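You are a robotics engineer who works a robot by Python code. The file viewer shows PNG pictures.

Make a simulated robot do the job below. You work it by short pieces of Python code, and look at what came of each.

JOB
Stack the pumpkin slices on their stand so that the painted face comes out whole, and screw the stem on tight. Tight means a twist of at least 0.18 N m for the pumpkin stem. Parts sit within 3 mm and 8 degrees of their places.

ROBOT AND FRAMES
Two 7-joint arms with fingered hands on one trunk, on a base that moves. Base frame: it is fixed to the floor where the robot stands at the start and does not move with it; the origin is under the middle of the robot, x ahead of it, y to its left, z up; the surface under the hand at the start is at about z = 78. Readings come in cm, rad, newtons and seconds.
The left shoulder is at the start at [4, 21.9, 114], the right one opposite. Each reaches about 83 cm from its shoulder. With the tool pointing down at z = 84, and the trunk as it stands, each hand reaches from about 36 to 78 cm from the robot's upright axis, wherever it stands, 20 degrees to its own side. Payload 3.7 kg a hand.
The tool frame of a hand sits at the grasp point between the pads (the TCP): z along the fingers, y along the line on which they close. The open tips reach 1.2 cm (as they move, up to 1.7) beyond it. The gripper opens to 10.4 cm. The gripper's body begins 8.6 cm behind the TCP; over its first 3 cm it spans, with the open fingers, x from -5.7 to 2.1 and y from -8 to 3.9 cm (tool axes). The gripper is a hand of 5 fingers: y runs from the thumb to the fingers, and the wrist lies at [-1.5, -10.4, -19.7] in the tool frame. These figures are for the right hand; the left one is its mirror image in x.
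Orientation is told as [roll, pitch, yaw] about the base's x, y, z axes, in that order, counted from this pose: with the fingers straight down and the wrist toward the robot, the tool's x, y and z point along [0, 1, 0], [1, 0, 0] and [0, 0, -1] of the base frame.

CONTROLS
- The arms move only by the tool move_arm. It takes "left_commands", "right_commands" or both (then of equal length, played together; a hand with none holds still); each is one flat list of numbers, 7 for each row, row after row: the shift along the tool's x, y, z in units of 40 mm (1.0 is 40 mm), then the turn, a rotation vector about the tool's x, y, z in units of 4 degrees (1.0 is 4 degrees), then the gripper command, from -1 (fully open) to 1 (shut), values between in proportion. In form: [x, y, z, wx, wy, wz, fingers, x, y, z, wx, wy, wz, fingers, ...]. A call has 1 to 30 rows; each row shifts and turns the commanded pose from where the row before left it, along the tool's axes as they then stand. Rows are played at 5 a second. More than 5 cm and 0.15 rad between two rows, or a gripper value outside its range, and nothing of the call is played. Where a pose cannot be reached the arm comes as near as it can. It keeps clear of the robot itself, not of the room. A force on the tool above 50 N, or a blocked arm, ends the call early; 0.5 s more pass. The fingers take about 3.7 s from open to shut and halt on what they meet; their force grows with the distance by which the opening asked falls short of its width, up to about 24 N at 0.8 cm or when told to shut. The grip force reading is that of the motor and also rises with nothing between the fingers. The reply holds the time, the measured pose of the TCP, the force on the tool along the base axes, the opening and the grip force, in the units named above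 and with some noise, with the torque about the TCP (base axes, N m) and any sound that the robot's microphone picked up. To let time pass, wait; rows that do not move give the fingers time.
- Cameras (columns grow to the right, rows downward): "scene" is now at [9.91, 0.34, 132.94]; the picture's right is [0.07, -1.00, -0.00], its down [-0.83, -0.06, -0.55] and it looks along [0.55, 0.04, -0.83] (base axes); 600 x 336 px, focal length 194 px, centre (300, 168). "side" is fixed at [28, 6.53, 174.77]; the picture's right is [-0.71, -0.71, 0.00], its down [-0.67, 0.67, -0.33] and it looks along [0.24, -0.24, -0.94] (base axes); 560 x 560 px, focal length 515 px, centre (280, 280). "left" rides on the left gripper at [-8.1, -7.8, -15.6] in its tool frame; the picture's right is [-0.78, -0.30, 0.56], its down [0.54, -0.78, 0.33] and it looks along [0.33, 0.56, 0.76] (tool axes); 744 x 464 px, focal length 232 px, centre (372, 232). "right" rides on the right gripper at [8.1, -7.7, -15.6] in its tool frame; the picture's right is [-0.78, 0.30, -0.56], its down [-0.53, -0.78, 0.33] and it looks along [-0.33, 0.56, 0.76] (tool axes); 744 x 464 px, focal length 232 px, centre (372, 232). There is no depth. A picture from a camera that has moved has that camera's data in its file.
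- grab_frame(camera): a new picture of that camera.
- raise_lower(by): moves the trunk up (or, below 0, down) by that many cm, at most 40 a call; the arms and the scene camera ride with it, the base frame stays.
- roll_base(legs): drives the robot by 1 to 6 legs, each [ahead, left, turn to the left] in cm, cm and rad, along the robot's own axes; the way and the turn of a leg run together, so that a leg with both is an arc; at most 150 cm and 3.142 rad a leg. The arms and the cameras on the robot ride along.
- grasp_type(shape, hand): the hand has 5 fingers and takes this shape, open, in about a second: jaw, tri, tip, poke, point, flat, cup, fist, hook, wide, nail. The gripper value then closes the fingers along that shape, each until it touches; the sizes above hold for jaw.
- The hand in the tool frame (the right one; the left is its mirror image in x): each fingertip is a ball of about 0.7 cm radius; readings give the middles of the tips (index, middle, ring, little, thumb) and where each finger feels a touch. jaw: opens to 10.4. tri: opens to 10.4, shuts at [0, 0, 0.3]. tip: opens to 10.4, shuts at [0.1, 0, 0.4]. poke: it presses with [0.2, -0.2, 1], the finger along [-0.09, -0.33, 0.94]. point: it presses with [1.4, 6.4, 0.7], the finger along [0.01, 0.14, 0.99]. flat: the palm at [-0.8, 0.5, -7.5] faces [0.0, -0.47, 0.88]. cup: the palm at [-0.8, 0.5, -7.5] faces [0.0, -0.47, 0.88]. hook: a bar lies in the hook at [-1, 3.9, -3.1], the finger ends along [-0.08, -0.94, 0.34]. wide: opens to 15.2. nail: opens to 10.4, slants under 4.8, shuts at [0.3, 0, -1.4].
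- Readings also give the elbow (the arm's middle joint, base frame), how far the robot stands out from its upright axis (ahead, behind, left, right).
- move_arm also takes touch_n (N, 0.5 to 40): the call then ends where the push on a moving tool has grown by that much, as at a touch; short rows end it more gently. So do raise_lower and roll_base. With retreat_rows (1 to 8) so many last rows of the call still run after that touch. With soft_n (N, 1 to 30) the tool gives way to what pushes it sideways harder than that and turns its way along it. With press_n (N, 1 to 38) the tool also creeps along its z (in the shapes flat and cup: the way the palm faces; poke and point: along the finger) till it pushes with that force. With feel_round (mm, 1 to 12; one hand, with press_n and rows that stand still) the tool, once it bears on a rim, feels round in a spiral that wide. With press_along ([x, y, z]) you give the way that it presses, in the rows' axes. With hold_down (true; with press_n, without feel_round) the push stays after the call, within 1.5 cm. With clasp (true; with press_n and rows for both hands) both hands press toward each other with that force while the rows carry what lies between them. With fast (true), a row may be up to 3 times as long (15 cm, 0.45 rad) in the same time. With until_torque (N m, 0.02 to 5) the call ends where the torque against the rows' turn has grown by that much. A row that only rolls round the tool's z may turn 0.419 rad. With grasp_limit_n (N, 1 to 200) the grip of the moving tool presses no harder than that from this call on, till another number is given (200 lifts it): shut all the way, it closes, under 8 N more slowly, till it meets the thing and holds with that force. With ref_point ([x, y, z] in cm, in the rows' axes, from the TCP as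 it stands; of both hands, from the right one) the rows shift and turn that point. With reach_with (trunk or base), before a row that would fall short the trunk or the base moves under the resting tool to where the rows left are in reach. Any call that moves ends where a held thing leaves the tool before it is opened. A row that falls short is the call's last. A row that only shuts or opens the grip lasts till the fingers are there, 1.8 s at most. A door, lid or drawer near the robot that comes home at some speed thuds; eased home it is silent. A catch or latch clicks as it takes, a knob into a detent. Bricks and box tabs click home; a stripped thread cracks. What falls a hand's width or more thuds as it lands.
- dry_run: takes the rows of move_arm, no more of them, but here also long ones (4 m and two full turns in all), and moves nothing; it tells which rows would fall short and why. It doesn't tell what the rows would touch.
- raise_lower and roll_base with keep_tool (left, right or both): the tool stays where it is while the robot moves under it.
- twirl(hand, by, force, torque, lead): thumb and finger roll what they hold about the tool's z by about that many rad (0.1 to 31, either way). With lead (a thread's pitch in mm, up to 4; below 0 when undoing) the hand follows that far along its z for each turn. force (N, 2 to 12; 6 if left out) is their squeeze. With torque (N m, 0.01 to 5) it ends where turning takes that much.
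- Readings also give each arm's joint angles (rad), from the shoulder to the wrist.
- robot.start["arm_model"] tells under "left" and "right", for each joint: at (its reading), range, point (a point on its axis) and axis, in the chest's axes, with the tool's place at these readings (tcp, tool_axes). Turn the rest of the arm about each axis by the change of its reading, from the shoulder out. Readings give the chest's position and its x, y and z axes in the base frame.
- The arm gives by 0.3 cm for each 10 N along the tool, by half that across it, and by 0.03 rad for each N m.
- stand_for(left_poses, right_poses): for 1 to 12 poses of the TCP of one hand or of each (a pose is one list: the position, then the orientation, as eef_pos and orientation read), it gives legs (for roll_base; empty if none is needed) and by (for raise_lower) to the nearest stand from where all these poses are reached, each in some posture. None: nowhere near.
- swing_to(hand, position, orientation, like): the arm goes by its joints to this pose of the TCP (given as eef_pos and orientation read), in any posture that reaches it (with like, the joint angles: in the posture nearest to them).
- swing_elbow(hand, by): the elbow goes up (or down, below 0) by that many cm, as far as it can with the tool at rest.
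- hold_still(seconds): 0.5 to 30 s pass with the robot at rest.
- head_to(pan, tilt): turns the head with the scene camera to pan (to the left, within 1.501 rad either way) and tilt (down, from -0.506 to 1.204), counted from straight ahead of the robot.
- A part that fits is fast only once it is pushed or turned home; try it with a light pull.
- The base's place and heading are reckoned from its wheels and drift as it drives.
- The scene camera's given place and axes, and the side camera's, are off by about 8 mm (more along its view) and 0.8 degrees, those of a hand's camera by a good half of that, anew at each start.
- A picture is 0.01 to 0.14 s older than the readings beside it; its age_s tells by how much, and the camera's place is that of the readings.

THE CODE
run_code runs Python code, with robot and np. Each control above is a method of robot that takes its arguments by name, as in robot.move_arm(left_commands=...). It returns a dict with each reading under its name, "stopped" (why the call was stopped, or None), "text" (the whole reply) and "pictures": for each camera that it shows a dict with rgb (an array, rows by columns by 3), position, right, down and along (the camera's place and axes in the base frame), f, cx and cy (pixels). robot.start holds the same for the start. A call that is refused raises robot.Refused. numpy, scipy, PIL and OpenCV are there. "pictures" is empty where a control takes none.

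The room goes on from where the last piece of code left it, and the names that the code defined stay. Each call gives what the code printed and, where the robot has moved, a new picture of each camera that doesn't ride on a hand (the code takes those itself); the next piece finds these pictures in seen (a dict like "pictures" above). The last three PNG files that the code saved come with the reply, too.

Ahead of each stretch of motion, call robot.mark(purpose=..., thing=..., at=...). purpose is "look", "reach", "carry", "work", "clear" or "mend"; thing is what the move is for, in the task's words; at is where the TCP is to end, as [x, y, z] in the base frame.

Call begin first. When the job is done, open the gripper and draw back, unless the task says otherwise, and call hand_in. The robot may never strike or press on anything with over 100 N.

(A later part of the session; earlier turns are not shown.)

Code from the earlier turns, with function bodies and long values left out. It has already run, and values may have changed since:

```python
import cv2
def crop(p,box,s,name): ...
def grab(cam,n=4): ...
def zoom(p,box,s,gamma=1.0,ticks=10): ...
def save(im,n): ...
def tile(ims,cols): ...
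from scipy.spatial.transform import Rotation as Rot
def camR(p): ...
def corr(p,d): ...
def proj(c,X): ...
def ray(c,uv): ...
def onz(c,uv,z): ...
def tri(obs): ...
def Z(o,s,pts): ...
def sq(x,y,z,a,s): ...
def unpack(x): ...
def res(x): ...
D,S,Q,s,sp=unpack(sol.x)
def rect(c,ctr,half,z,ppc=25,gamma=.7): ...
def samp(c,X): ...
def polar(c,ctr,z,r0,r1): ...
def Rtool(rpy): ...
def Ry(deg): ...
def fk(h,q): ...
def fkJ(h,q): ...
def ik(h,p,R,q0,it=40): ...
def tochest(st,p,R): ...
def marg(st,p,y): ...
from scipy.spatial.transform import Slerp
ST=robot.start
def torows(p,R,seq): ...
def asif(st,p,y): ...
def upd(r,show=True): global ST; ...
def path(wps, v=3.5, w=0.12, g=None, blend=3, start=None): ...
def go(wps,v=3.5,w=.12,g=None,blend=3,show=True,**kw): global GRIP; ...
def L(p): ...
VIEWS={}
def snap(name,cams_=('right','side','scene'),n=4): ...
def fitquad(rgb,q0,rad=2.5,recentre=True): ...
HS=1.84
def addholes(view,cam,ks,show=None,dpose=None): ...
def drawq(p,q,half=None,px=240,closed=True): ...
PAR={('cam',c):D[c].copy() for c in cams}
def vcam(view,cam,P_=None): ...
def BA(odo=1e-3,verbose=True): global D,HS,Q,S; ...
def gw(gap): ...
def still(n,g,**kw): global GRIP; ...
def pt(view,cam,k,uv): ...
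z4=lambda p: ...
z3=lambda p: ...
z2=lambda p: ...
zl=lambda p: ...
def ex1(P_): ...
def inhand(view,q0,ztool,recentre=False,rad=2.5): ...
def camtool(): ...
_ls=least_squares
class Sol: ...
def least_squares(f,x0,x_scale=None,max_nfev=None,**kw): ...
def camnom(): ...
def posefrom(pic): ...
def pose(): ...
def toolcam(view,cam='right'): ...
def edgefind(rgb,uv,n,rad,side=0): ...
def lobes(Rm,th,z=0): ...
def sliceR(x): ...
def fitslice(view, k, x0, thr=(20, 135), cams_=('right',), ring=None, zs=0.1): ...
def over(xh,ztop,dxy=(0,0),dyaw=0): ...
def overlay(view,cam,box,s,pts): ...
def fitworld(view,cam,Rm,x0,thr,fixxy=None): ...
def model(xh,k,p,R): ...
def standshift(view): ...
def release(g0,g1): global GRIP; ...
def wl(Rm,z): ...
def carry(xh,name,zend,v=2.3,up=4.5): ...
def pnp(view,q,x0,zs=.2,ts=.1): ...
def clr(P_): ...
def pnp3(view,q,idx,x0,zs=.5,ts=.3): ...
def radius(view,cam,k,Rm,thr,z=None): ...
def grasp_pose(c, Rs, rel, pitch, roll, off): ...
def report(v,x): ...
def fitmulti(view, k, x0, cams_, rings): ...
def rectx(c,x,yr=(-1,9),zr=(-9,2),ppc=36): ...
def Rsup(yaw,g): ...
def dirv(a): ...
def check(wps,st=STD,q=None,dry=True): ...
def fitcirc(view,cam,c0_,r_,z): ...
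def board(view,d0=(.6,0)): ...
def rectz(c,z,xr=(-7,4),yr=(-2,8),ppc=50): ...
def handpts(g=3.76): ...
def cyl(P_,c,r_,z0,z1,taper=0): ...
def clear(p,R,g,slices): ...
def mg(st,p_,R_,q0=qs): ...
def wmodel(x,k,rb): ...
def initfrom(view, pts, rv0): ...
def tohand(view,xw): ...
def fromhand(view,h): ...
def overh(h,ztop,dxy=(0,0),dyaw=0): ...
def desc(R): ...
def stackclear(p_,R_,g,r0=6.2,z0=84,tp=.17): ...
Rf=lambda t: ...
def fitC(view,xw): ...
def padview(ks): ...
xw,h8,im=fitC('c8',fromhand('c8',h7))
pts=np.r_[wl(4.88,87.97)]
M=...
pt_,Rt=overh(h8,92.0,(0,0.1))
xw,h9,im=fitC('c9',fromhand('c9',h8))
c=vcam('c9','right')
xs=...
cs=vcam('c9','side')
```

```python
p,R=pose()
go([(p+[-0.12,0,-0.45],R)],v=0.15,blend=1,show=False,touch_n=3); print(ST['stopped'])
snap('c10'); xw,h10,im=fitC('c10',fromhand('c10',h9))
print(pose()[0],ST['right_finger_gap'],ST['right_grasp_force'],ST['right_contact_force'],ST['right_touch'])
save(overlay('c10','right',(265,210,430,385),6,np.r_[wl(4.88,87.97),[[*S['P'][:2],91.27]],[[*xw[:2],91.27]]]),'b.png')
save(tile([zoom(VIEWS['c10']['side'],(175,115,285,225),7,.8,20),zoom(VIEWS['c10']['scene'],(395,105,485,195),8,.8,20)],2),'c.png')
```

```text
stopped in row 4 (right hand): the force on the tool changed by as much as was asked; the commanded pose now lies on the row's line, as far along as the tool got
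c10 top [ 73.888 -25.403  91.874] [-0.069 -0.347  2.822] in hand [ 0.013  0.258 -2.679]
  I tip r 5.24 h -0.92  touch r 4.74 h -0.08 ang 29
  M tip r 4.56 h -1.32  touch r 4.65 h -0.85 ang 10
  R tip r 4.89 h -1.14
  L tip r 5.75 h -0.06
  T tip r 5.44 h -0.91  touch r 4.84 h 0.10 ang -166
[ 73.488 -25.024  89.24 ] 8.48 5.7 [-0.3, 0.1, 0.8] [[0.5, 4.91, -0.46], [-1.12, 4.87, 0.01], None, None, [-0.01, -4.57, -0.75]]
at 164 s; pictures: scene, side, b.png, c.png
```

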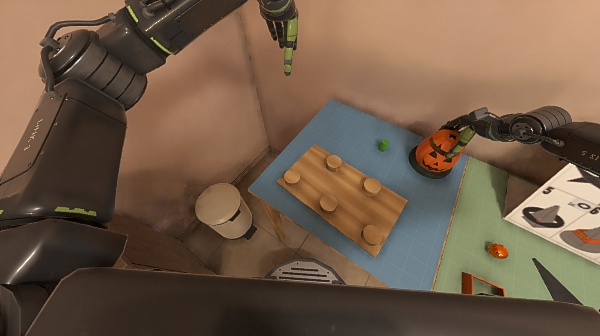

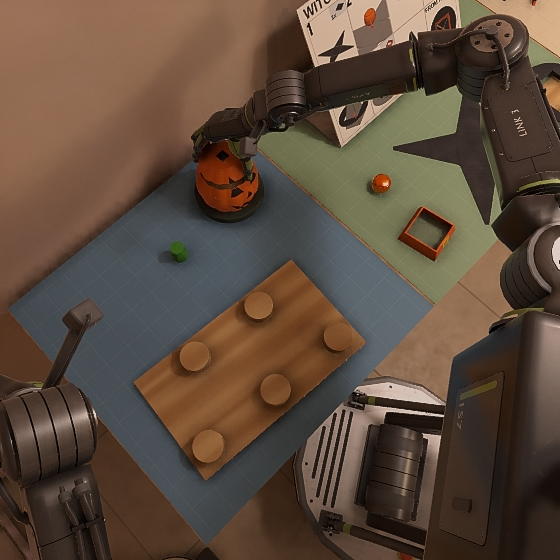

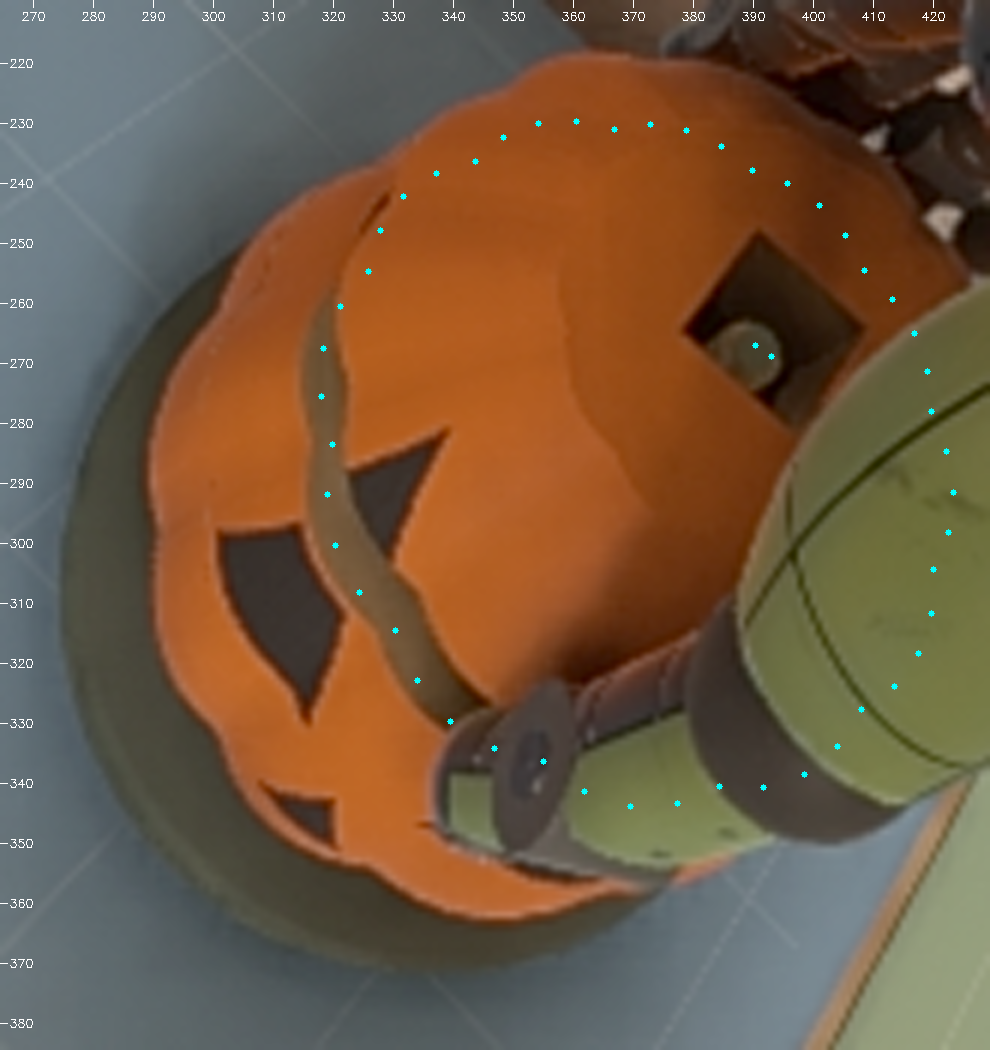

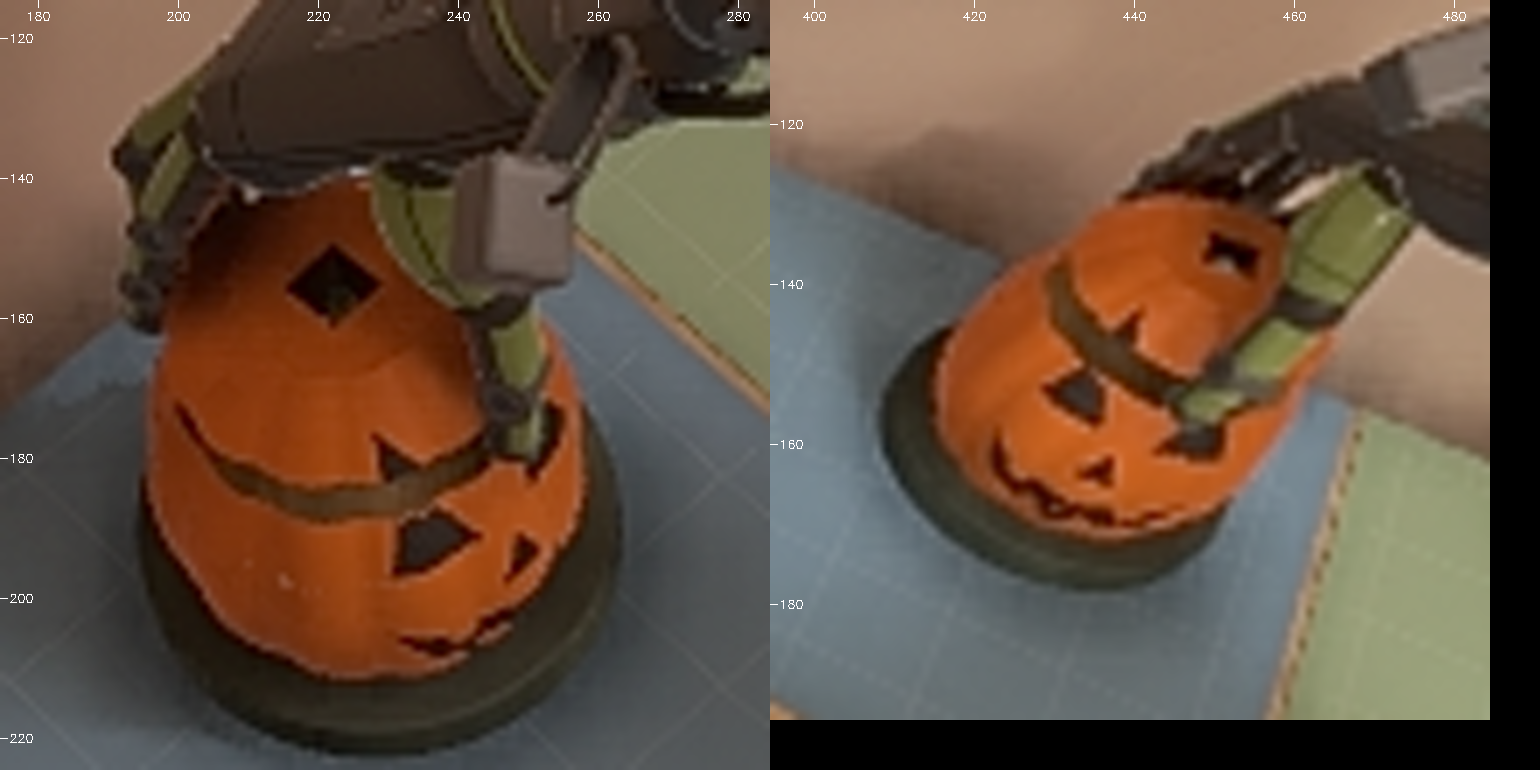

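```python
p,R=pose()
robot.mark(purpose='clear',thing='top pumpkin slice',at=[float(x) for x in p.round(1)])
still(2,gw(12.6))
snap('c11')
print(ST['right_fingertips'],ST.get('right_touch'))
M=np.r_[wl(4.88,87.97),wl(2.83,89.97)]
save(overlay('c11','right',(265,210,430,385),6,M[::2]),'b.png')
save(tile([zoom(VIEWS['c11']['side'],(175,115,285,225),7,.8,20),zoom(VIEWS['c11']['scene'],(395,105,485,195),8,.8,20)],2),'c.png')
```

```text
t 165.3 stopped None pos [73.52, -25.13, 89.24] rpy [10.77 -0.29 20.68] F [-0.4, -0.1, -0.3] T [0.0, 0.01, -0.03] gap 12.03 grip 0.0
  q [1.553, 1.288, -1.883, 1.559, -1.796, 0.585, -2.498] tips [[0.63, 6.99, -0.22], [-1.22, 7.04, -0.21], [-2.81, 7.04, -0.58], [-4.2, 6.74, -2.74], [0.03, -6.88, -0.37]]
   ['left_mean force: [0.11, 0.12, -0.09]', 'right_mean force: [0.08, 0.01, 0.08]', "right joints allow a turn about the tool's z of: [2.443, 0.0]"]
[[0.63, 6.99, -0.22], [-1.22, 7.04, -0.21], [-2.81, 7.04, -0.58], [-4.2, 6.74, -2.74], [0.03, -6.88, -0.37]] None
at 165 s; pictures: scene, side, b.png, c.png
```

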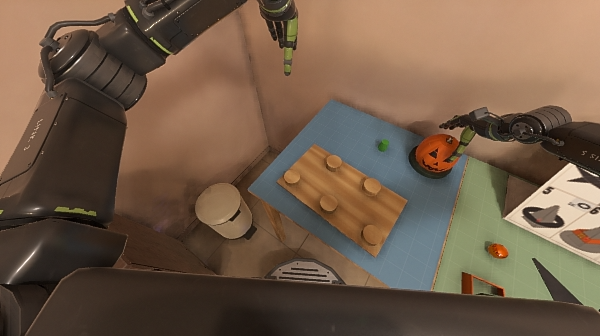

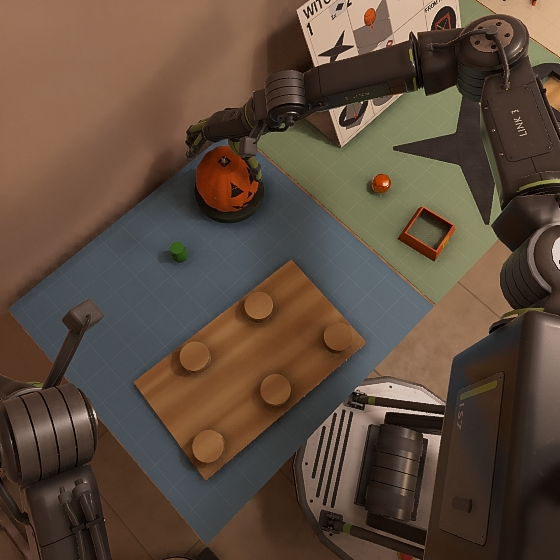

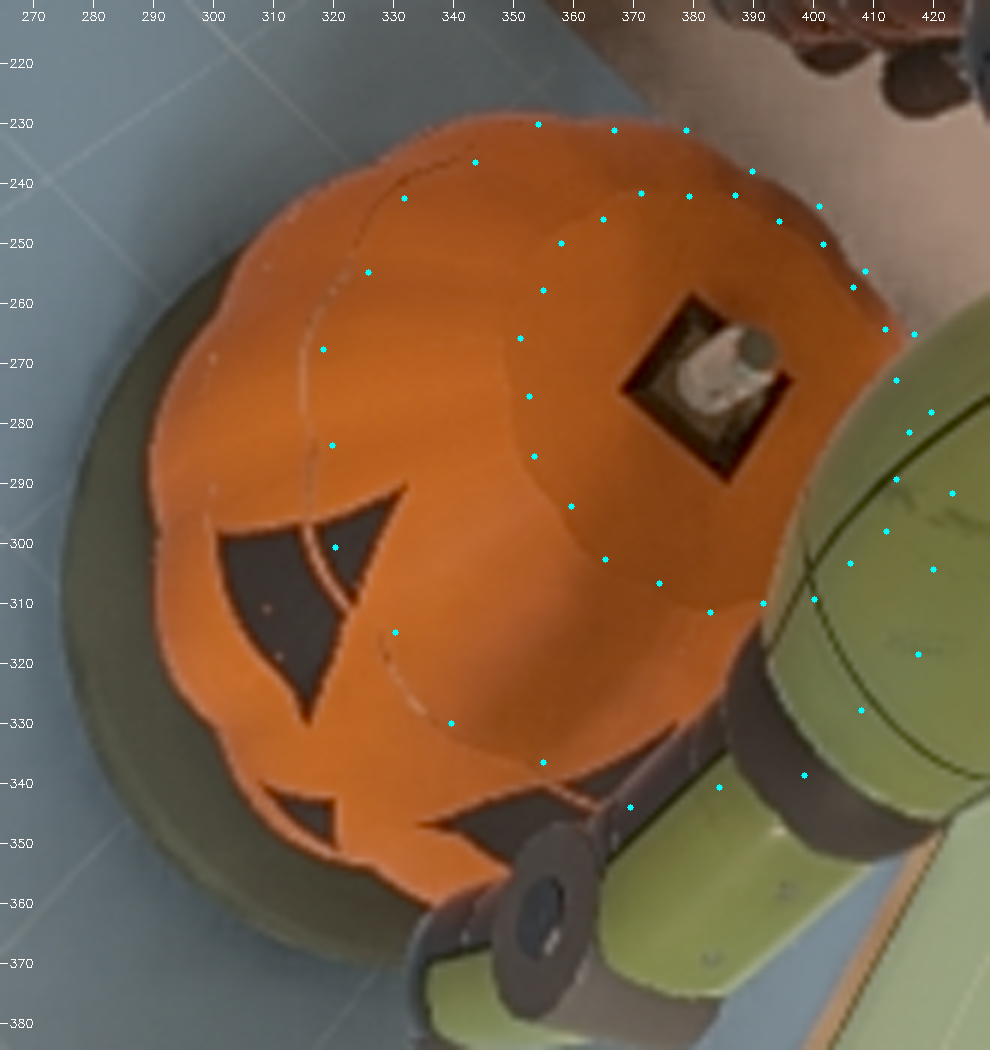

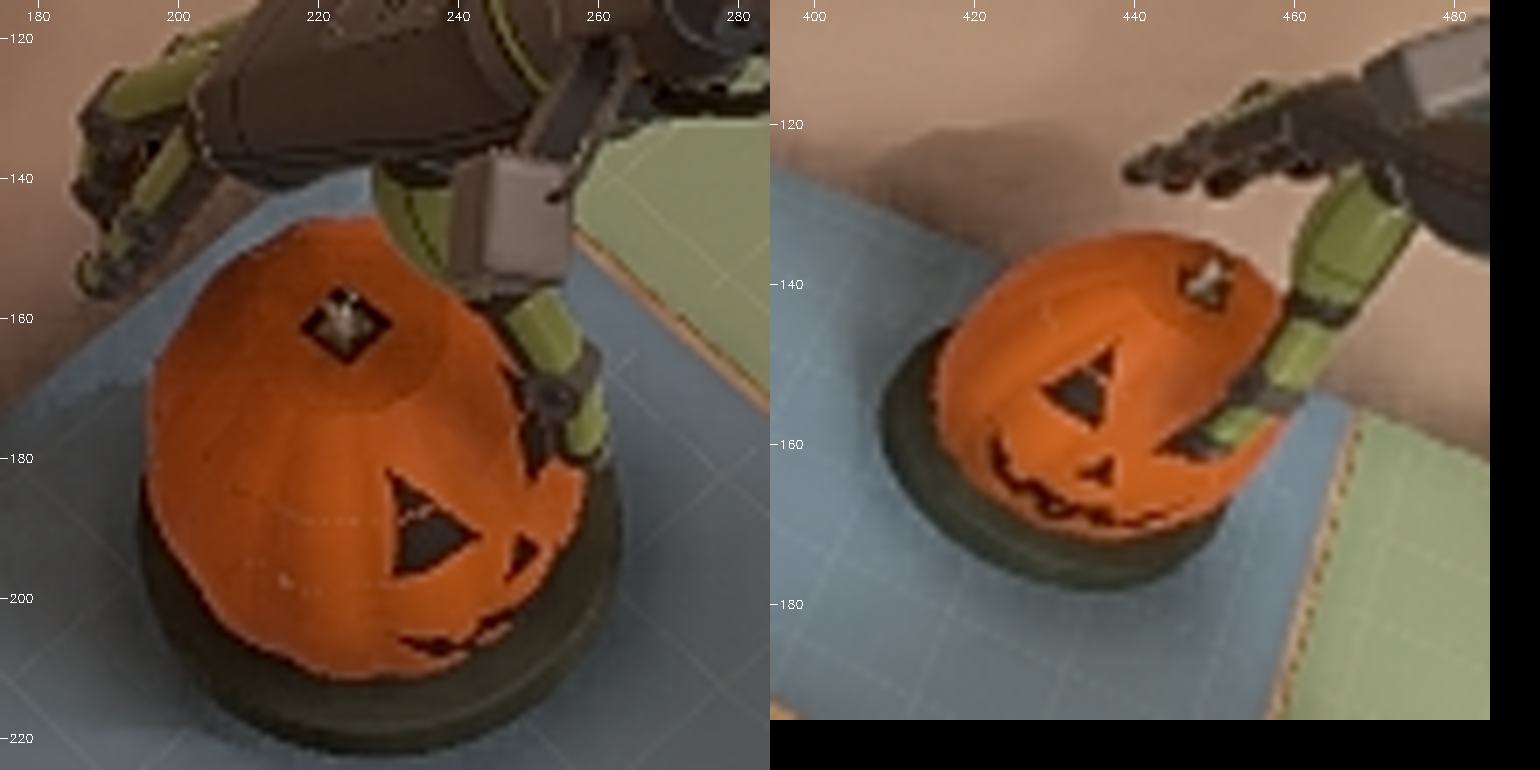

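```python
VIEWS['c11']['left']=grab('left',4)
st0=np.array([70.6,-8.75,80.0])
ims=[];lst=[]
for v in VIEWS:
    for cam in ('right','left','side','scene'):
        if cam in VIEWS[v]:
            try: c=vcam(v,cam)
            except Exception as e: continue
            d=np.linalg.norm(c['pos']-st0); u=proj(c,st0[None])[0]; H,W=c['rgb'].shape[:2]
            zc=(st0-c['pos'])@c['R'][:,2]
            if 20<u[0]<W-20 and 20<u[1]<H-20 and zc>0 and cam in('right','left'): lst.append((v,cam,round(d,1),u.round(0),c['pos'].round(0)))
for l in lst: print(l)
print(PAR.keys().__len__(), [k for k in PAR if k[0]=='cam'])
```

```text
('0', 'right', np.float64(57.1), array([235., 112.]), array([ 35., -26., 121.]))
('0', 'left', np.float64(47.7), array([503., 209.]), array([ 51.,  -2., 123.]))
('E0', 'left', np.float64(52.3), array([506., 220.]), array([ 51.,  -2., 128.]))
('E2', 'right', np.float64(45.3), array([241.,  27.]), array([ 33.,  -6., 104.]))
('E2', 'left', np.float64(52.3), array([506., 219.]), array([ 51.,  -2., 128.]))
('E3', 'right', np.float64(42.5), array([373., 137.]), array([ 36.,  -3., 104.]))
('E3', 'left', np.float64(55.4), array([694., 204.]), array([ 50.,  10., 128.]))
('E4', 'right', np.float64(30.4), array([167., 269.]), array([ 64., -11., 110.]))
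('E4', 'left', np.float64(55.2), array([695., 203.]), array([ 51.,  10., 128.]))
('E5', 'right', np.float64(27.0), array([121., 410.]), array([ 74., -14., 106.]))
('E6', 'right', np.float64(22.8), array([ 98., 434.]), array([ 74., -14., 102.]))
('A0', 'right', np.float64(38.6), array([403., 161.]), array([ 48.,  14., 101.]))
('A0', 'left', np.float64(55.3), array([693., 204.]), array([ 51.,  10., 128.]))
('A1', 'right', np.float64(36.9), array([419., 151.]), array([48., 14., 98.]))
('A2', 'right', np.float64(31.9), array([190., 203.]), array([ 64., -20., 109.]))
('A3', 'right', np.float64(24.1), array([190., 153.]), array([ 64., -21., 100.]))
('A4', 'right', np.float64(24.2), array([193., 154.]), array([ 64., -21., 100.]))
('D0', 'right', np.float64(50.4), array([470., 184.]), array([ 26.,   3., 101.]))
('D0', 'left', np.float64(55.2), array([693., 204.]), array([ 51.,  10., 128.]))
('D1', 'right', np.float64(49.2), array([485., 174.]), array([26.,  3., 98.]))
('D2', 'right', np.float64(29.4), array([119., 289.]), array([ 68., -16., 108.]))
('D3', 'right', np.float64(22.5), array([ 92., 269.]), array([ 68., -16., 101.]))
('D4', 'right', np.float64(22.4), array([ 93., 270.]), array([ 68., -16., 101.]))
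('B0', 'right', np.float64(34.4), array([357., 127.]), array([ 44.,  -2., 100.]))
('B0', 'left', np.float64(55.4), array([694., 203.]), array([ 50.,  10., 128.]))
('B1', 'right', np.float64(32.3), array([370., 107.]), array([44., -1., 97.]))
('B1b', 'right', np.float64(33.8), array([359., 123.]), array([44., -1., 99.]))
('B1c', 'right', np.float64(33.8), array([359., 123.]), array([44., -1., 99.]))
('B1d', 'right', np.float64(33.9), array([360., 122.]), array([44., -1., 99.]))
('B3', 'right', np.float64(32.0), array([ 86., 225.]), array([ 47.,  -1., 100.]))
('B4', 'right', np.float64(29.1), array([ 71., 212.]), array([49., -2., 98.]))
('B5', 'right', np.float64(30.1), array([ 84., 229.]), array([48., -2., 99.]))
('B5b', 'right', np.float64(30.1), array([ 84., 229.]), array([48., -2., 99.]))
('B6', 'right', np.float64(29.7), array([ 76., 223.]), array([48., -2., 98.]))
('B7', 'right', np.float64(28.8), array([ 60., 237.]), array([49.,  0., 96.]))
('B8', 'right', np.float64(29.0), array([ 63., 238.]), array([49.,  0., 97.]))
('B9', 'right', np.float64(29.9), array([ 69., 247.]), array([48.,  0., 98.]))
('B10', 'right', np.float64(22.8), array([ 80., 181.]), array([57., -2., 97.]))
('B11', 'right', np.float64(22.8), array([ 81., 180.]), array([57., -2., 97.]))
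('B11', 'left', np.float64(55.4), array([694., 203.]), array([ 50.,  10., 128.]))
('B12', 'right', np.float64(22.8), array([ 81., 180.]), array([57., -2., 97.]))
('B16', 'left', np.float64(55.4), array([695., 203.]), array([ 50.,  10., 128.]))
('B17', 'right', np.float64(44.4), array([306., 378.]), array([ 31., -20.,  97.]))
('B17', 'left', np.float64(55.4), array([695., 203.]), array([ 50.,  10., 128.]))
('B18', 'right', np.float64(40.6), array([325., 370.]), array([ 34., -15.,  96.]))
('B18', 'left', np.float64(55.4), array([695., 203.]), array([ 50.,  10., 128.]))
('B19', 'right', np.float64(40.6), array([325., 370.]), array([ 34., -15.,  96.]))
('B20', 'right', np.float64(43.3), array([347., 306.]), array([ 30., -14.,  95.]))
('B21', 'right', np.float64(36.1), array([490., 239.]), array([ 56., -32., 104.]))
('B22', 'right', np.float64(34.3), array([493., 262.]), array([ 56., -32., 101.]))
('B23', 'right', np.float64(34.2), array([492., 263.]), array([ 56., -32., 101.]))
('B24', 'right', np.float64(35.7), array([458., 285.]), array([ 51., -31.,  99.]))
('C0', 'right', np.float64(35.7), array([458., 285.]), array([ 51., -32.,  99.]))
('C0', 'left', np.float64(55.2), array([693., 204.]), array([ 51.,  10., 128.]))
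('C1', 'right', np.float64(52.4), array([457., 149.]), array([ 33.,  22., 100.]))
('C1', 'left', np.float64(55.3), array([696., 203.]), array([ 50.,  10., 128.]))
('C2', 'right', np.float64(50.2), array([477., 138.]), array([34., 22., 96.]))
('C3', 'right', np.float64(50.7), array([473., 136.]), array([34., 22., 97.]))
('C4', 'right', np.float64(50.7), array([473., 137.]), array([34., 22., 97.]))
('C5', 'right', np.float64(50.9), array([472., 139.]), array([34., 22., 97.]))
('c6', 'right', np.float64(50.9), array([472., 139.]), array([34., 22., 97.]))
('c7', 'right', np.float64(51.1), array([469., 140.]), array([34., 22., 98.]))
('c8', 'right', np.float64(32.7), array([217., 219.]), array([ 64., -23., 108.]))
('c9', 'right', np.float64(30.3), array([215., 210.]), array([ 64., -23., 106.]))
('c10', 'right', np.float64(30.1), array([214., 211.]), array([ 64., -23., 106.]))
('c11', 'right', np.float64(30.1), array([214., 211.]), array([ 64., -23., 106.]))
('c11', 'left', np.float64(55.2), array([693., 204.]), array([ 51.,  10., 128.]))
46 [('cam', 'scene'), ('cam', 'side'), ('cam', 'left'), ('cam', 'right')]
at 165 s; pictures: none, as the robot has not moved
```

```python
def look_at(c,X,size=7.0,n=380):
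    # virtual upright camera aimed at X
    z=X-c['pos']; d=np.linalg.norm(z); z=z/d; x=np.cross(z,[0,0,1.]); x/=np.linalg.norm(x); y=np.cross(z,x)
    g=(np.arange(n)-n/2+.5)*size/n; U,V=np.meshgrid(g,g); Pw=X+U[...,None]*x+V[...,None]*y
    uv=proj(c,Pw.reshape(-1,3)).reshape(n,n,2).astype(np.float32)
    im=cv2.remap(c['rgb'],uv[...,0],uv[...,1],cv2.INTER_CUBIC); im=(255*(im/255.)**.7).astype(np.uint8)
    def pj(P):
        r=P-c['pos']; r=r/(r@z)[:,None]*d; return np.c_[r@x,r@y]*n/size+n/2-.5
    return np.ascontiguousarray(im),pj
sv=[('E4','right'),('E5','right'),('E6','right'),('A3','right'),('D3','right'),('B1','right'),('B10','right'),('B18','right'),('A1','right'),('B22','right'),('c11','right'),('c11','side')]
ims=[]
for v,cam in sv:
    im,pj=look_at(vcam(v,cam),st0); cv2.putText(im,v,(5,15),0,.5,(255,255,255),1)
    for q in pj(np.array([[*st0[:2],z] for z in (78,79,80,81,82)])): cv2.circle(im,tuple(int(round(a)) for a in q),2,(255,0,0),-1)
    ims.append(im)
save(tile(ims,4),'a.png')
```

```text
at 165 s; pictures: a.png
```

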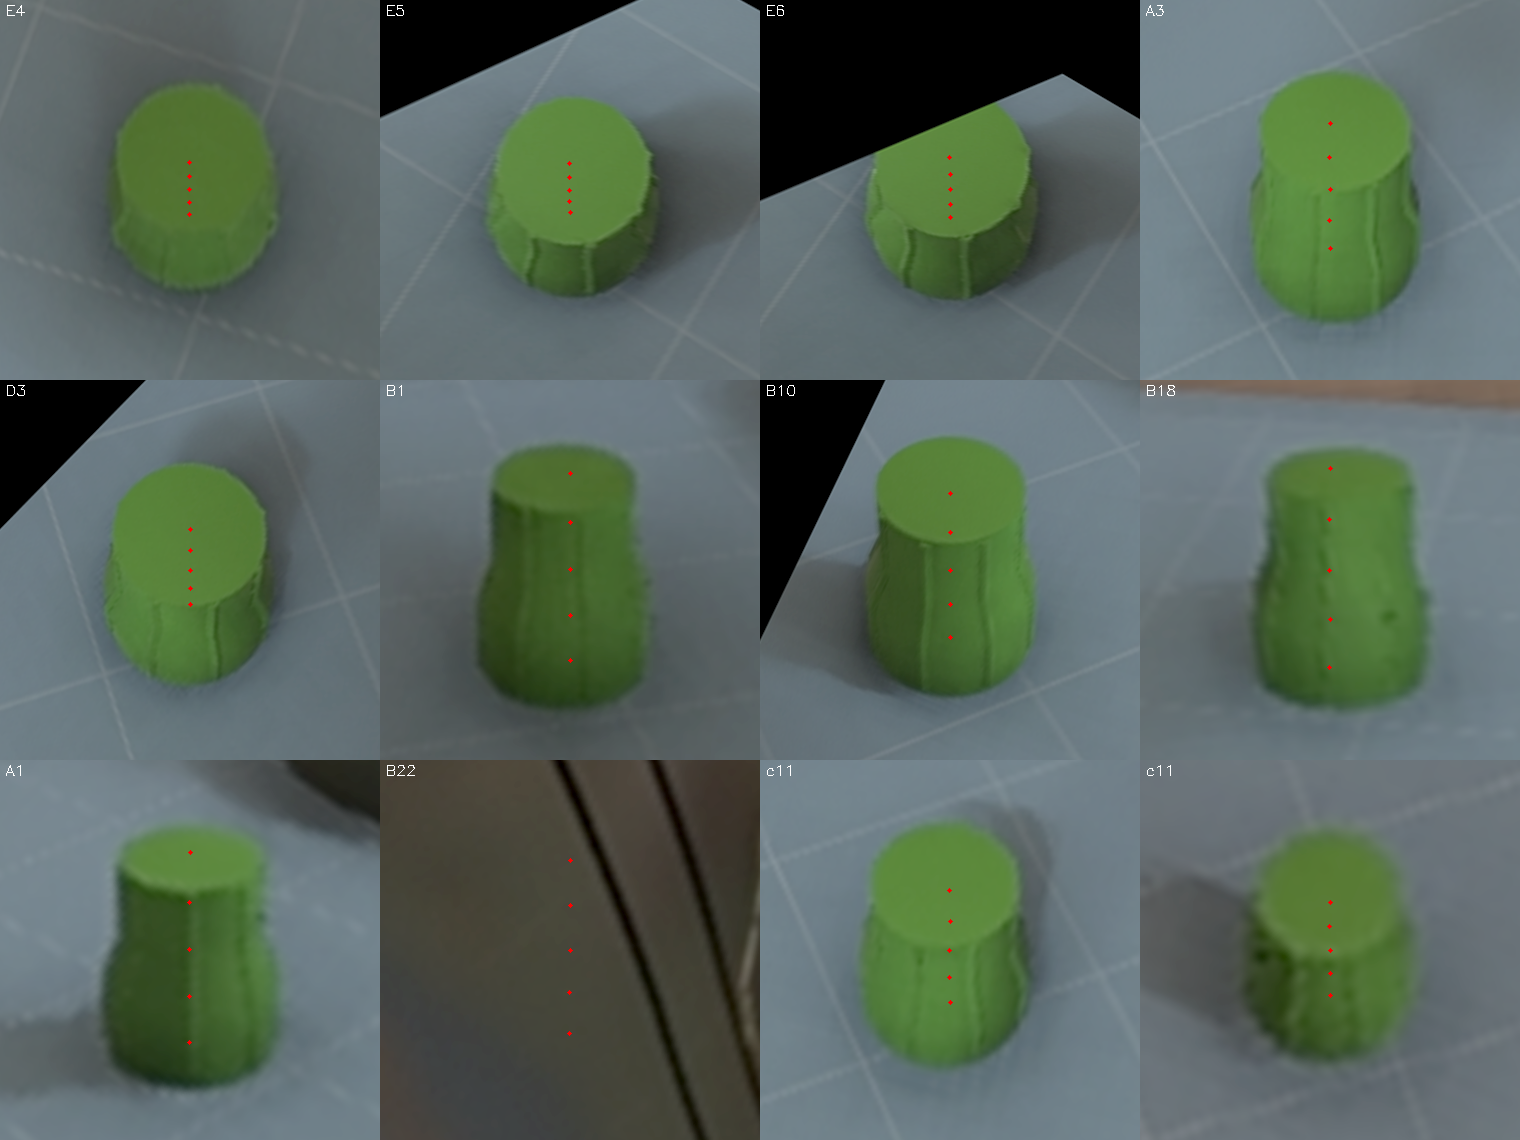

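```python
p,R=pose(); Rs_=Ry(-5)
sl=Slerp([0,1],Rot.from_matrix([R,Rs_]))
wps=[(p+[-0.2,0.8,4.3],sl(.1).as_matrix()),(np.array([71.6,-15,92.5]),sl(.7).as_matrix()),(np.array([70.6,-8.95,87.5]),Rs_)]
print(robot.dry_run(right_commands=torows(p,R,[(a,b,0) for a,b in wps+[(np.array([70.6,-8.9,81]),Rs_),(np.array([71,-12,96]),Rs_),(np.array([73.9,-25.6,96]),Rs_),(np.array([73.9,-25.6,92.5]),Rs_),(np.array([73.9,-25.6,92.5]),Ry(-60))]]))['text'].split('\n')[0])
robot.mark(purpose='reach',thing='pumpkin stem',at=[70.6,-8.9,81.3])
go(wps,v=2.5,w=.1,blend=3,show=False); print(ST['stopped'])
upd(robot.grasp_type(shape='tip',hand='right')); GRIP=-1
snap('s0'); print(pose())
save(zoom(VIEWS['s0']['right'],(220,130,540,440),3,0.8,20),'b.png')
```

```text
every row is in reach
None
t 169.5 stopped None pos [70.39, -9.15, 87.51] rpy [-0.06  0.   -4.93] F [0.0, 0.1, -0.5] T [-0.01, 0.02, -0.03] gap 9.07 grip 0.0
  q [1.522, 0.738, -1.866, 1.548, -2.29, 1.227, -1.475] tips [[0.1, 5.71, 0.25], [-0.92, -0.26, -4.18], [-2.57, -0.71, -5.23], [-3.73, -0.78, -5.58], [0.02, -5.97, 0.17]]
(array([70.371, -9.148, 87.612]), array([[ 0.084,  0.996, -0.001],
       [ 0.996, -0.084, -0.001],
       [-0.001, -0.001, -1.   ]]))
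at 174 s; pictures: scene, side, b.png
```

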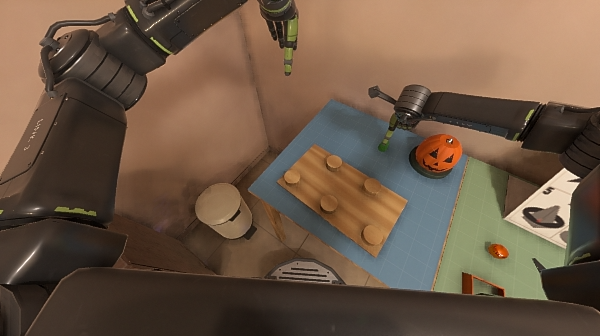

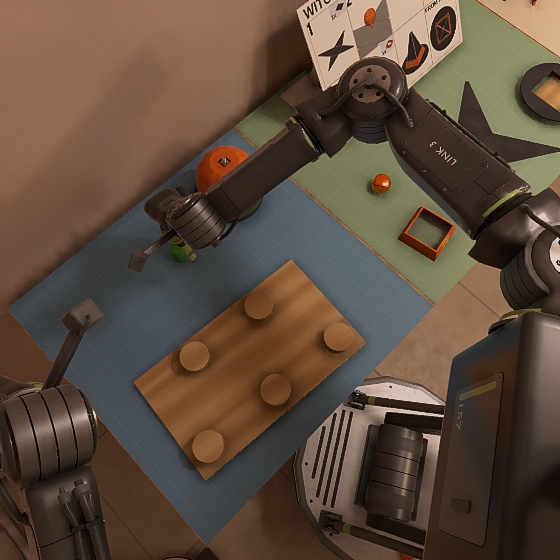

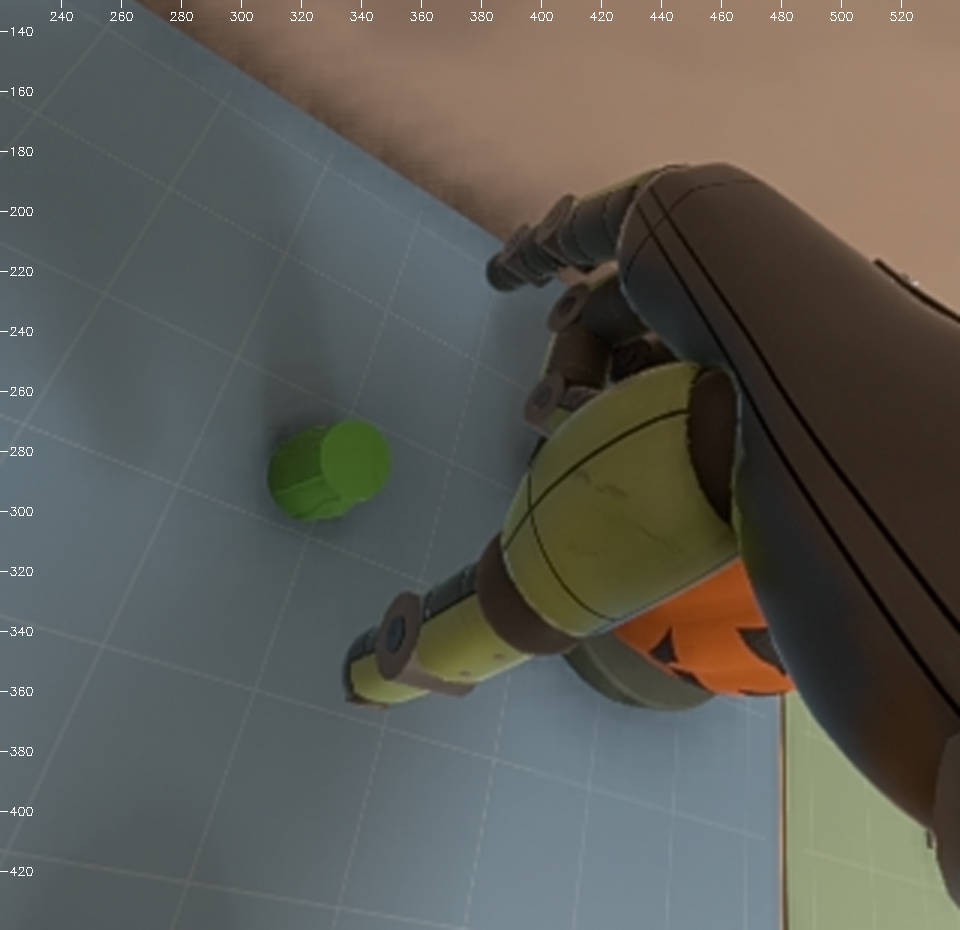

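```python
def green_contour(c,X,win=45,s=4):
    u=proj(c,np.array(X)[None])[0].round().astype(int); H,W=c['rgb'].shape[:2]
    x0,y0=max(u[0]-win,0),max(u[1]-win,0); im=c['rgb'][y0:u[1]+win,x0:u[0]+win].astype(np.float32)
    im=cv2.resize(im,None,fx=s,fy=s,interpolation=cv2.INTER_LINEAR)
    g=(im[...,1]-np.maximum(im[...,0],im[...,2]))/(im[...,1]+5)
    m=(g>0.17).astype(np.uint8); cs,_=cv2.findContours(m,cv2.RETR_EXTERNAL,cv2.CHAIN_APPROX_NONE); k=max(cs,key=cv2.contourArea)[:,0]
    return (k+.5)/s-.5+[x0,y0]
TH=np.radians(np.arange(0,360,6.)); DIRS=np.c_[np.cos(np.radians(np.arange(0,360,10.))),np.sin(np.radians(np.arange(0,360,10.)))]
def stem_pts(sh):
    rt,rb,H=sh
    return np.concatenate([np.c_[r*np.cos(TH),r*np.sin(TH),np.full(len(TH),z)] for r,z in ((rt,0),(rb,-H+1.3),(rb,-H))])
def sres(c,k,x,sh,Rm=np.eye(3)): return (proj(c,stem_pts(sh)@Rm.T+x)@DIRS.T).max(0)-(k@DIRS.T).max(0)
vs=[('E4','right'),('E5','right'),('A3','right'),('D3','right'),('B1','right'),('B10','right'),('B18','right'),('A1','right'),('c11','right'),('c8','right'),('s0','right')]
CK=[(vcam(*v),green_contour(vcam(*v),st0)) for v in vs]
def rr(y): return np.concatenate([sres(c,k,y[:3]+y[6+3*i:9+3*i],y[3:6])/.4 for i,(c,k) in enumerate(CK)]+[y[6:]/.12*3])
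y=_ls(rr,np.r_[70.6,-8.75,81.9,1.3,1.57,3.9,np.zeros(3*len(CK))],loss='soft_l1').x
print(y[:6]); print(y[6:].reshape(-1,3).round(2)); SH=y[3:6]; stem=y[:3]
c,k=CK[-1]; xy=_ls(lambda q:sres(c,k,np.r_[q,stem[2]],SH),stem[:2]).x; print('now',xy)
```

```text
[70.617 -8.779 81.935  1.312  1.637  3.919]
[[-0.02 -0.02  0.66]
 [ 0.06 -0.   -0.03]
 [ 0.04 -0.05 -0.02]
 [-0.02  0.01 -0.05]
 [ 0.    0.13 -0.02]
 [ 0.2  -0.13 -0.1 ]
 [ 0.   -0.17 -0.02]
 [-0.01 -0.03  0.  ]
 [-0.02  0.26  0.04]
 [-0.02  0.14  0.06]
 [-0.05  0.05  0.16]]
now [70.606 -8.785]
at 174 s; pictures: none, as the robot has not moved
```

```python
gt=lambda gap:1-2*gap/10.4
tg=np.array([70.6,-8.78,81.2])-Rs_@[0.05,-0.05,0]
go([(tg+[0,0,3.5],Rs_),(tg,Rs_)],v=1.2,w=.05,g=gt(4.2),blend=3)
snap('s1'); p,R=pose(); print(p)
c=vcam('s1','right'); 
print('stem in tool',(np.array([70.6,-8.78,81.93])-p)@R)
save(overlay('s1','right',(320,220,420,330),8,stem_pts(SH)[::3]+[70.6,-8.78,81.93]),'b.png')
```

```text
t 178.7 stopped None pos [70.97, -8.75, 80.96] rpy [-0.17  0.17 -4.81] F [0.0, -0.8, -1.1] T [0.01, 0.0, -0.01] gap 4.21 grip 0.1
  q [1.395, 0.67, -1.892, 1.41, -2.37, 1.115, -1.424] tips [[0.05, 2.75, 0.33], [-0.9, -0.41, -4.73], [-2.54, -0.73, -5.59], [-3.55, -0.79, -6.11], [0.16, -2.87, 0.34]]
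   ["right joints allow a turn about the tool's z of: [1.396, -0.873]"]
[70.882 -8.819 80.95 ]
stem in tool [ 0.012 -0.287 -0.979]
at 179 s; pictures: scene, side, b.png
```

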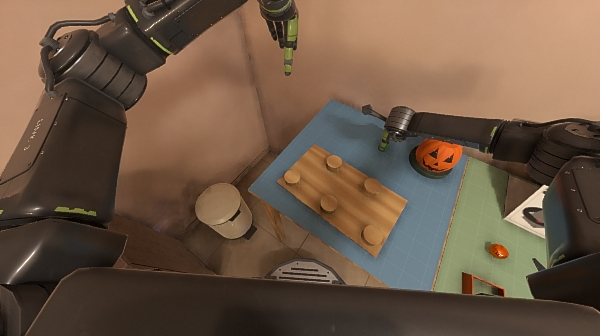

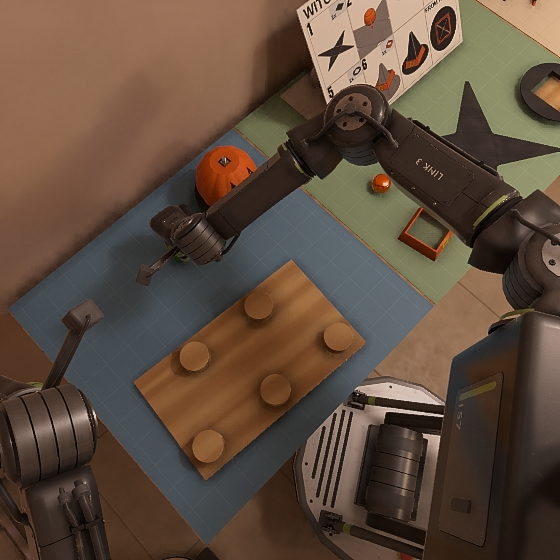

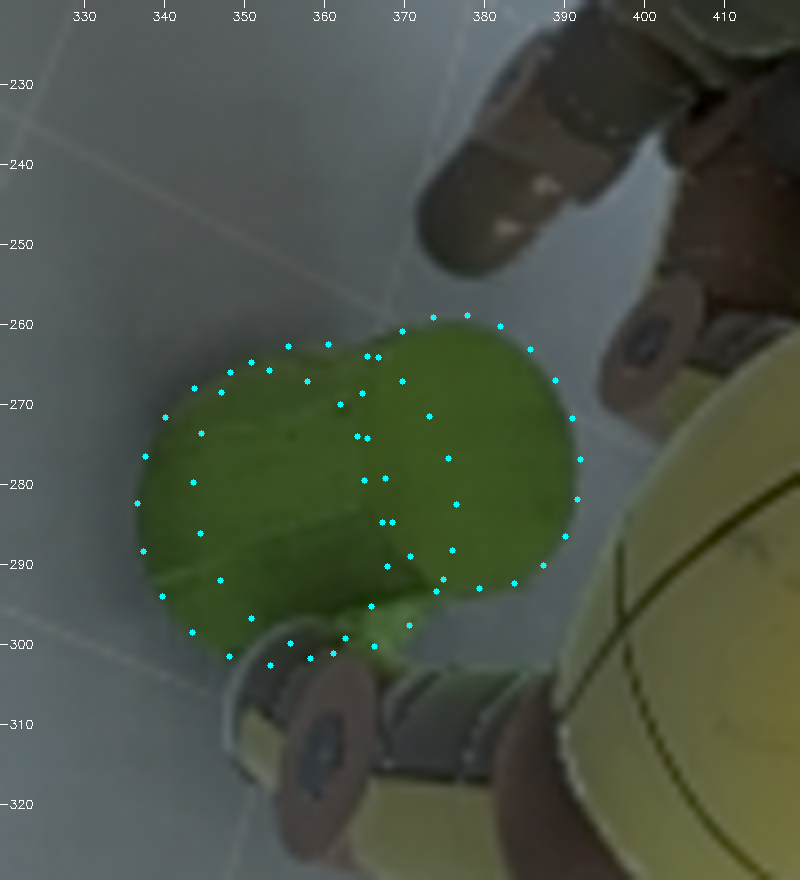

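```python
rows=[-0.08/4,-0.25/4,-0.28/4,0,0,0,gt(3.4)]+[0,0,0,0,0,0,1]*3
GRIP=1; upd(robot.move_arm(right_commands=rows,grasp_limit_n=10))
print(ST.get('right_touch'))
snap('s2'); p,R=pose(); print(p)
print('stem in tool',(np.array([70.6,-8.78,81.93])-p)@R)
save(overlay('s2','right',(320,220,420,330),8,stem_pts(SH)[::3]+[70.6,-8.78,81.93]),'b.png')
```

```text
t 180.8 stopped None pos [70.73, -8.92, 81.25] rpy [-0.17  0.17 -4.81] F [0.6, 0.6, 0.4] T [0.03, -0.03, -0.01] gap 2.42 grip 9.9
  q [1.4, 0.675, -1.892, 1.428, -2.37, 1.126, -1.421] tips [[-0.01, 1.82, 0.44], [-0.77, -0.28, -5.57], [-2.36, -0.66, -6.28], [-3.65, -0.82, -6.77], [0.07, -2.01, 0.32]]
   ['left_mean force: [0.47, 0.21, -0.05]', 'right_mean force: [0.07, 0.1, -0.24]', 'right_touch: [[0.1, 1.43, 0.35], -, -, -, [-0.07, -1.36, 0.38]]', "right joints allow a turn about the tool's z of: [1.396, -0.873]"]
[[0.1, 1.43, 0.35], None, None, None, [-0.07, -1.36, 0.38]]
[70.658 -8.909 81.308]
stem in tool [ 0.121 -0.07  -0.623]
at 181 s; pictures: scene, side, b.png
```

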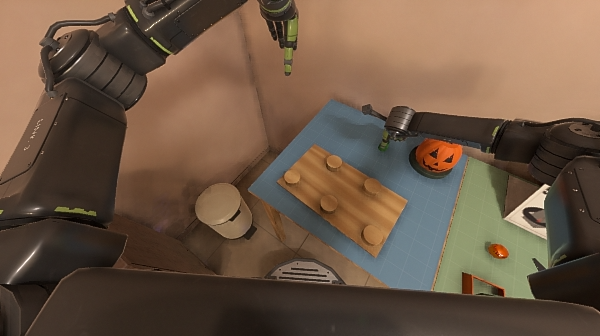

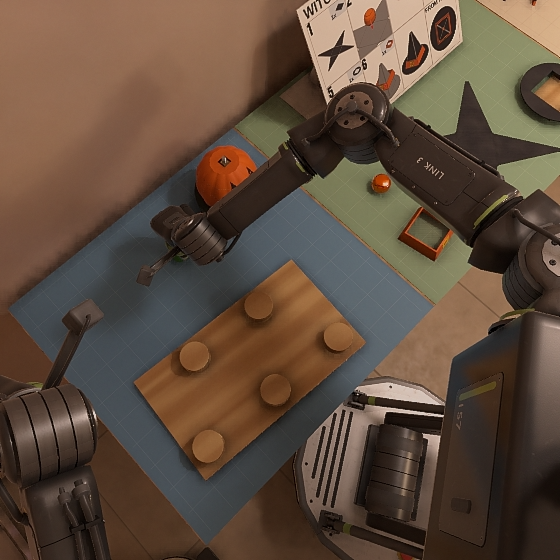

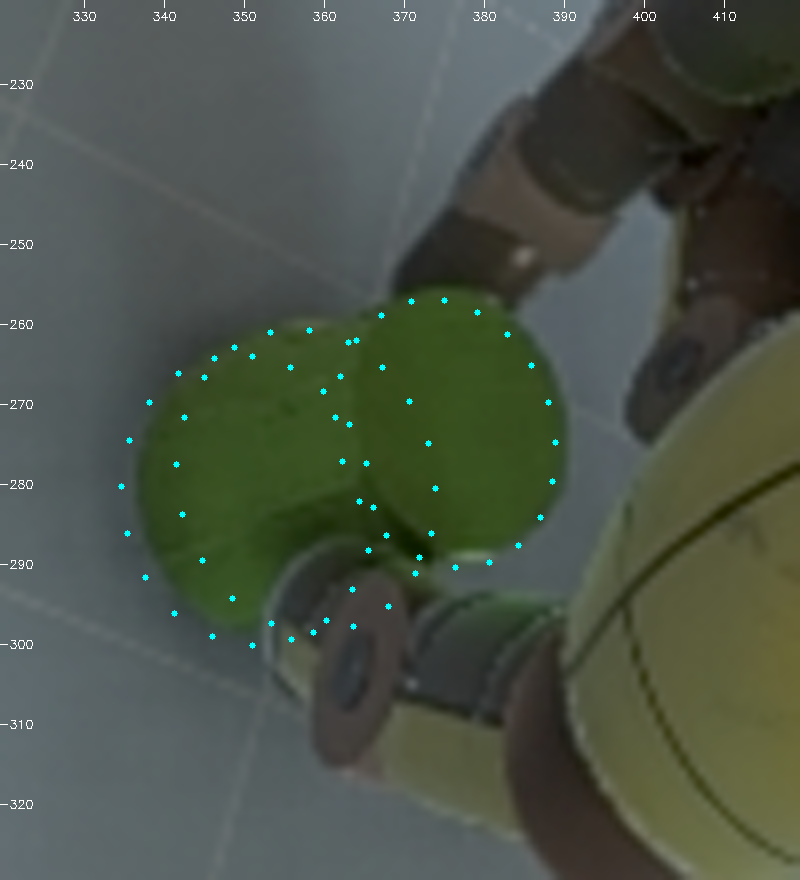

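```python
robot.mark(purpose='carry',thing='pumpkin stem',at=[73.9,-25.6,94.0])
p,R=pose()
go([(p+[0.1,-0.6,5],Rs_),(np.array([72.6,-19.5,96.3]),Rs_),(np.array([73.85,-25.57,95.9]),Rs_)],v=2.2,w=.05,blend=4)
print(ST.get('right_touch'))
snap('s3',('right','side','scene','left')); p,R=pose(); print(p)
M=np.r_[wl(2.83,89.97)[::2],wl(4.88,87.97)[::2]]
save(overlay('s3','right',(280,220,420,350),7,M),'b.png')
cl=vcam('s3','left'); print(proj(cl,np.array([[73.9,-25.6,91]])))
save(tile([zoom(VIEWS['s3']['side'],(175,115,285,225),7,.8,20),zoom(VIEWS['s3']['scene'],(395,95,485,185),8,.8,20)],2),'c.png')
```

```text
t 184.4 stopped None pos [73.64, -25.42, 95.84] rpy [-0.06  0.11 -5.44] F [-0.8, 0.5, -0.1] T [0.02, 0.01, 0.0] gap 2.42 grip 9.9
  q [1.721, 1.192, -1.854, 1.705, -2.162, 1.183, -1.848] tips [[-0.01, 1.82, 0.44], [-0.85, -0.18, -5.93], [-2.48, -0.49, -6.51], [-3.69, -0.6, -7.07], [0.07, -2.01, 0.32]]
   ['right_touch: [[0.05, 1.4, 0.32], -, -, -, [-0.15, -1.47, 0.3]]', "right joints allow a turn about the tool's z of: [2.094, -0.698]"]
[[0.05, 1.4, 0.32], None, None, None, [-0.15, -1.47, 0.3]]
[ 73.799 -25.489  95.678]
[[1172.235   51.354]]
at 184 s; pictures: scene, side, b.png, c.png
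```

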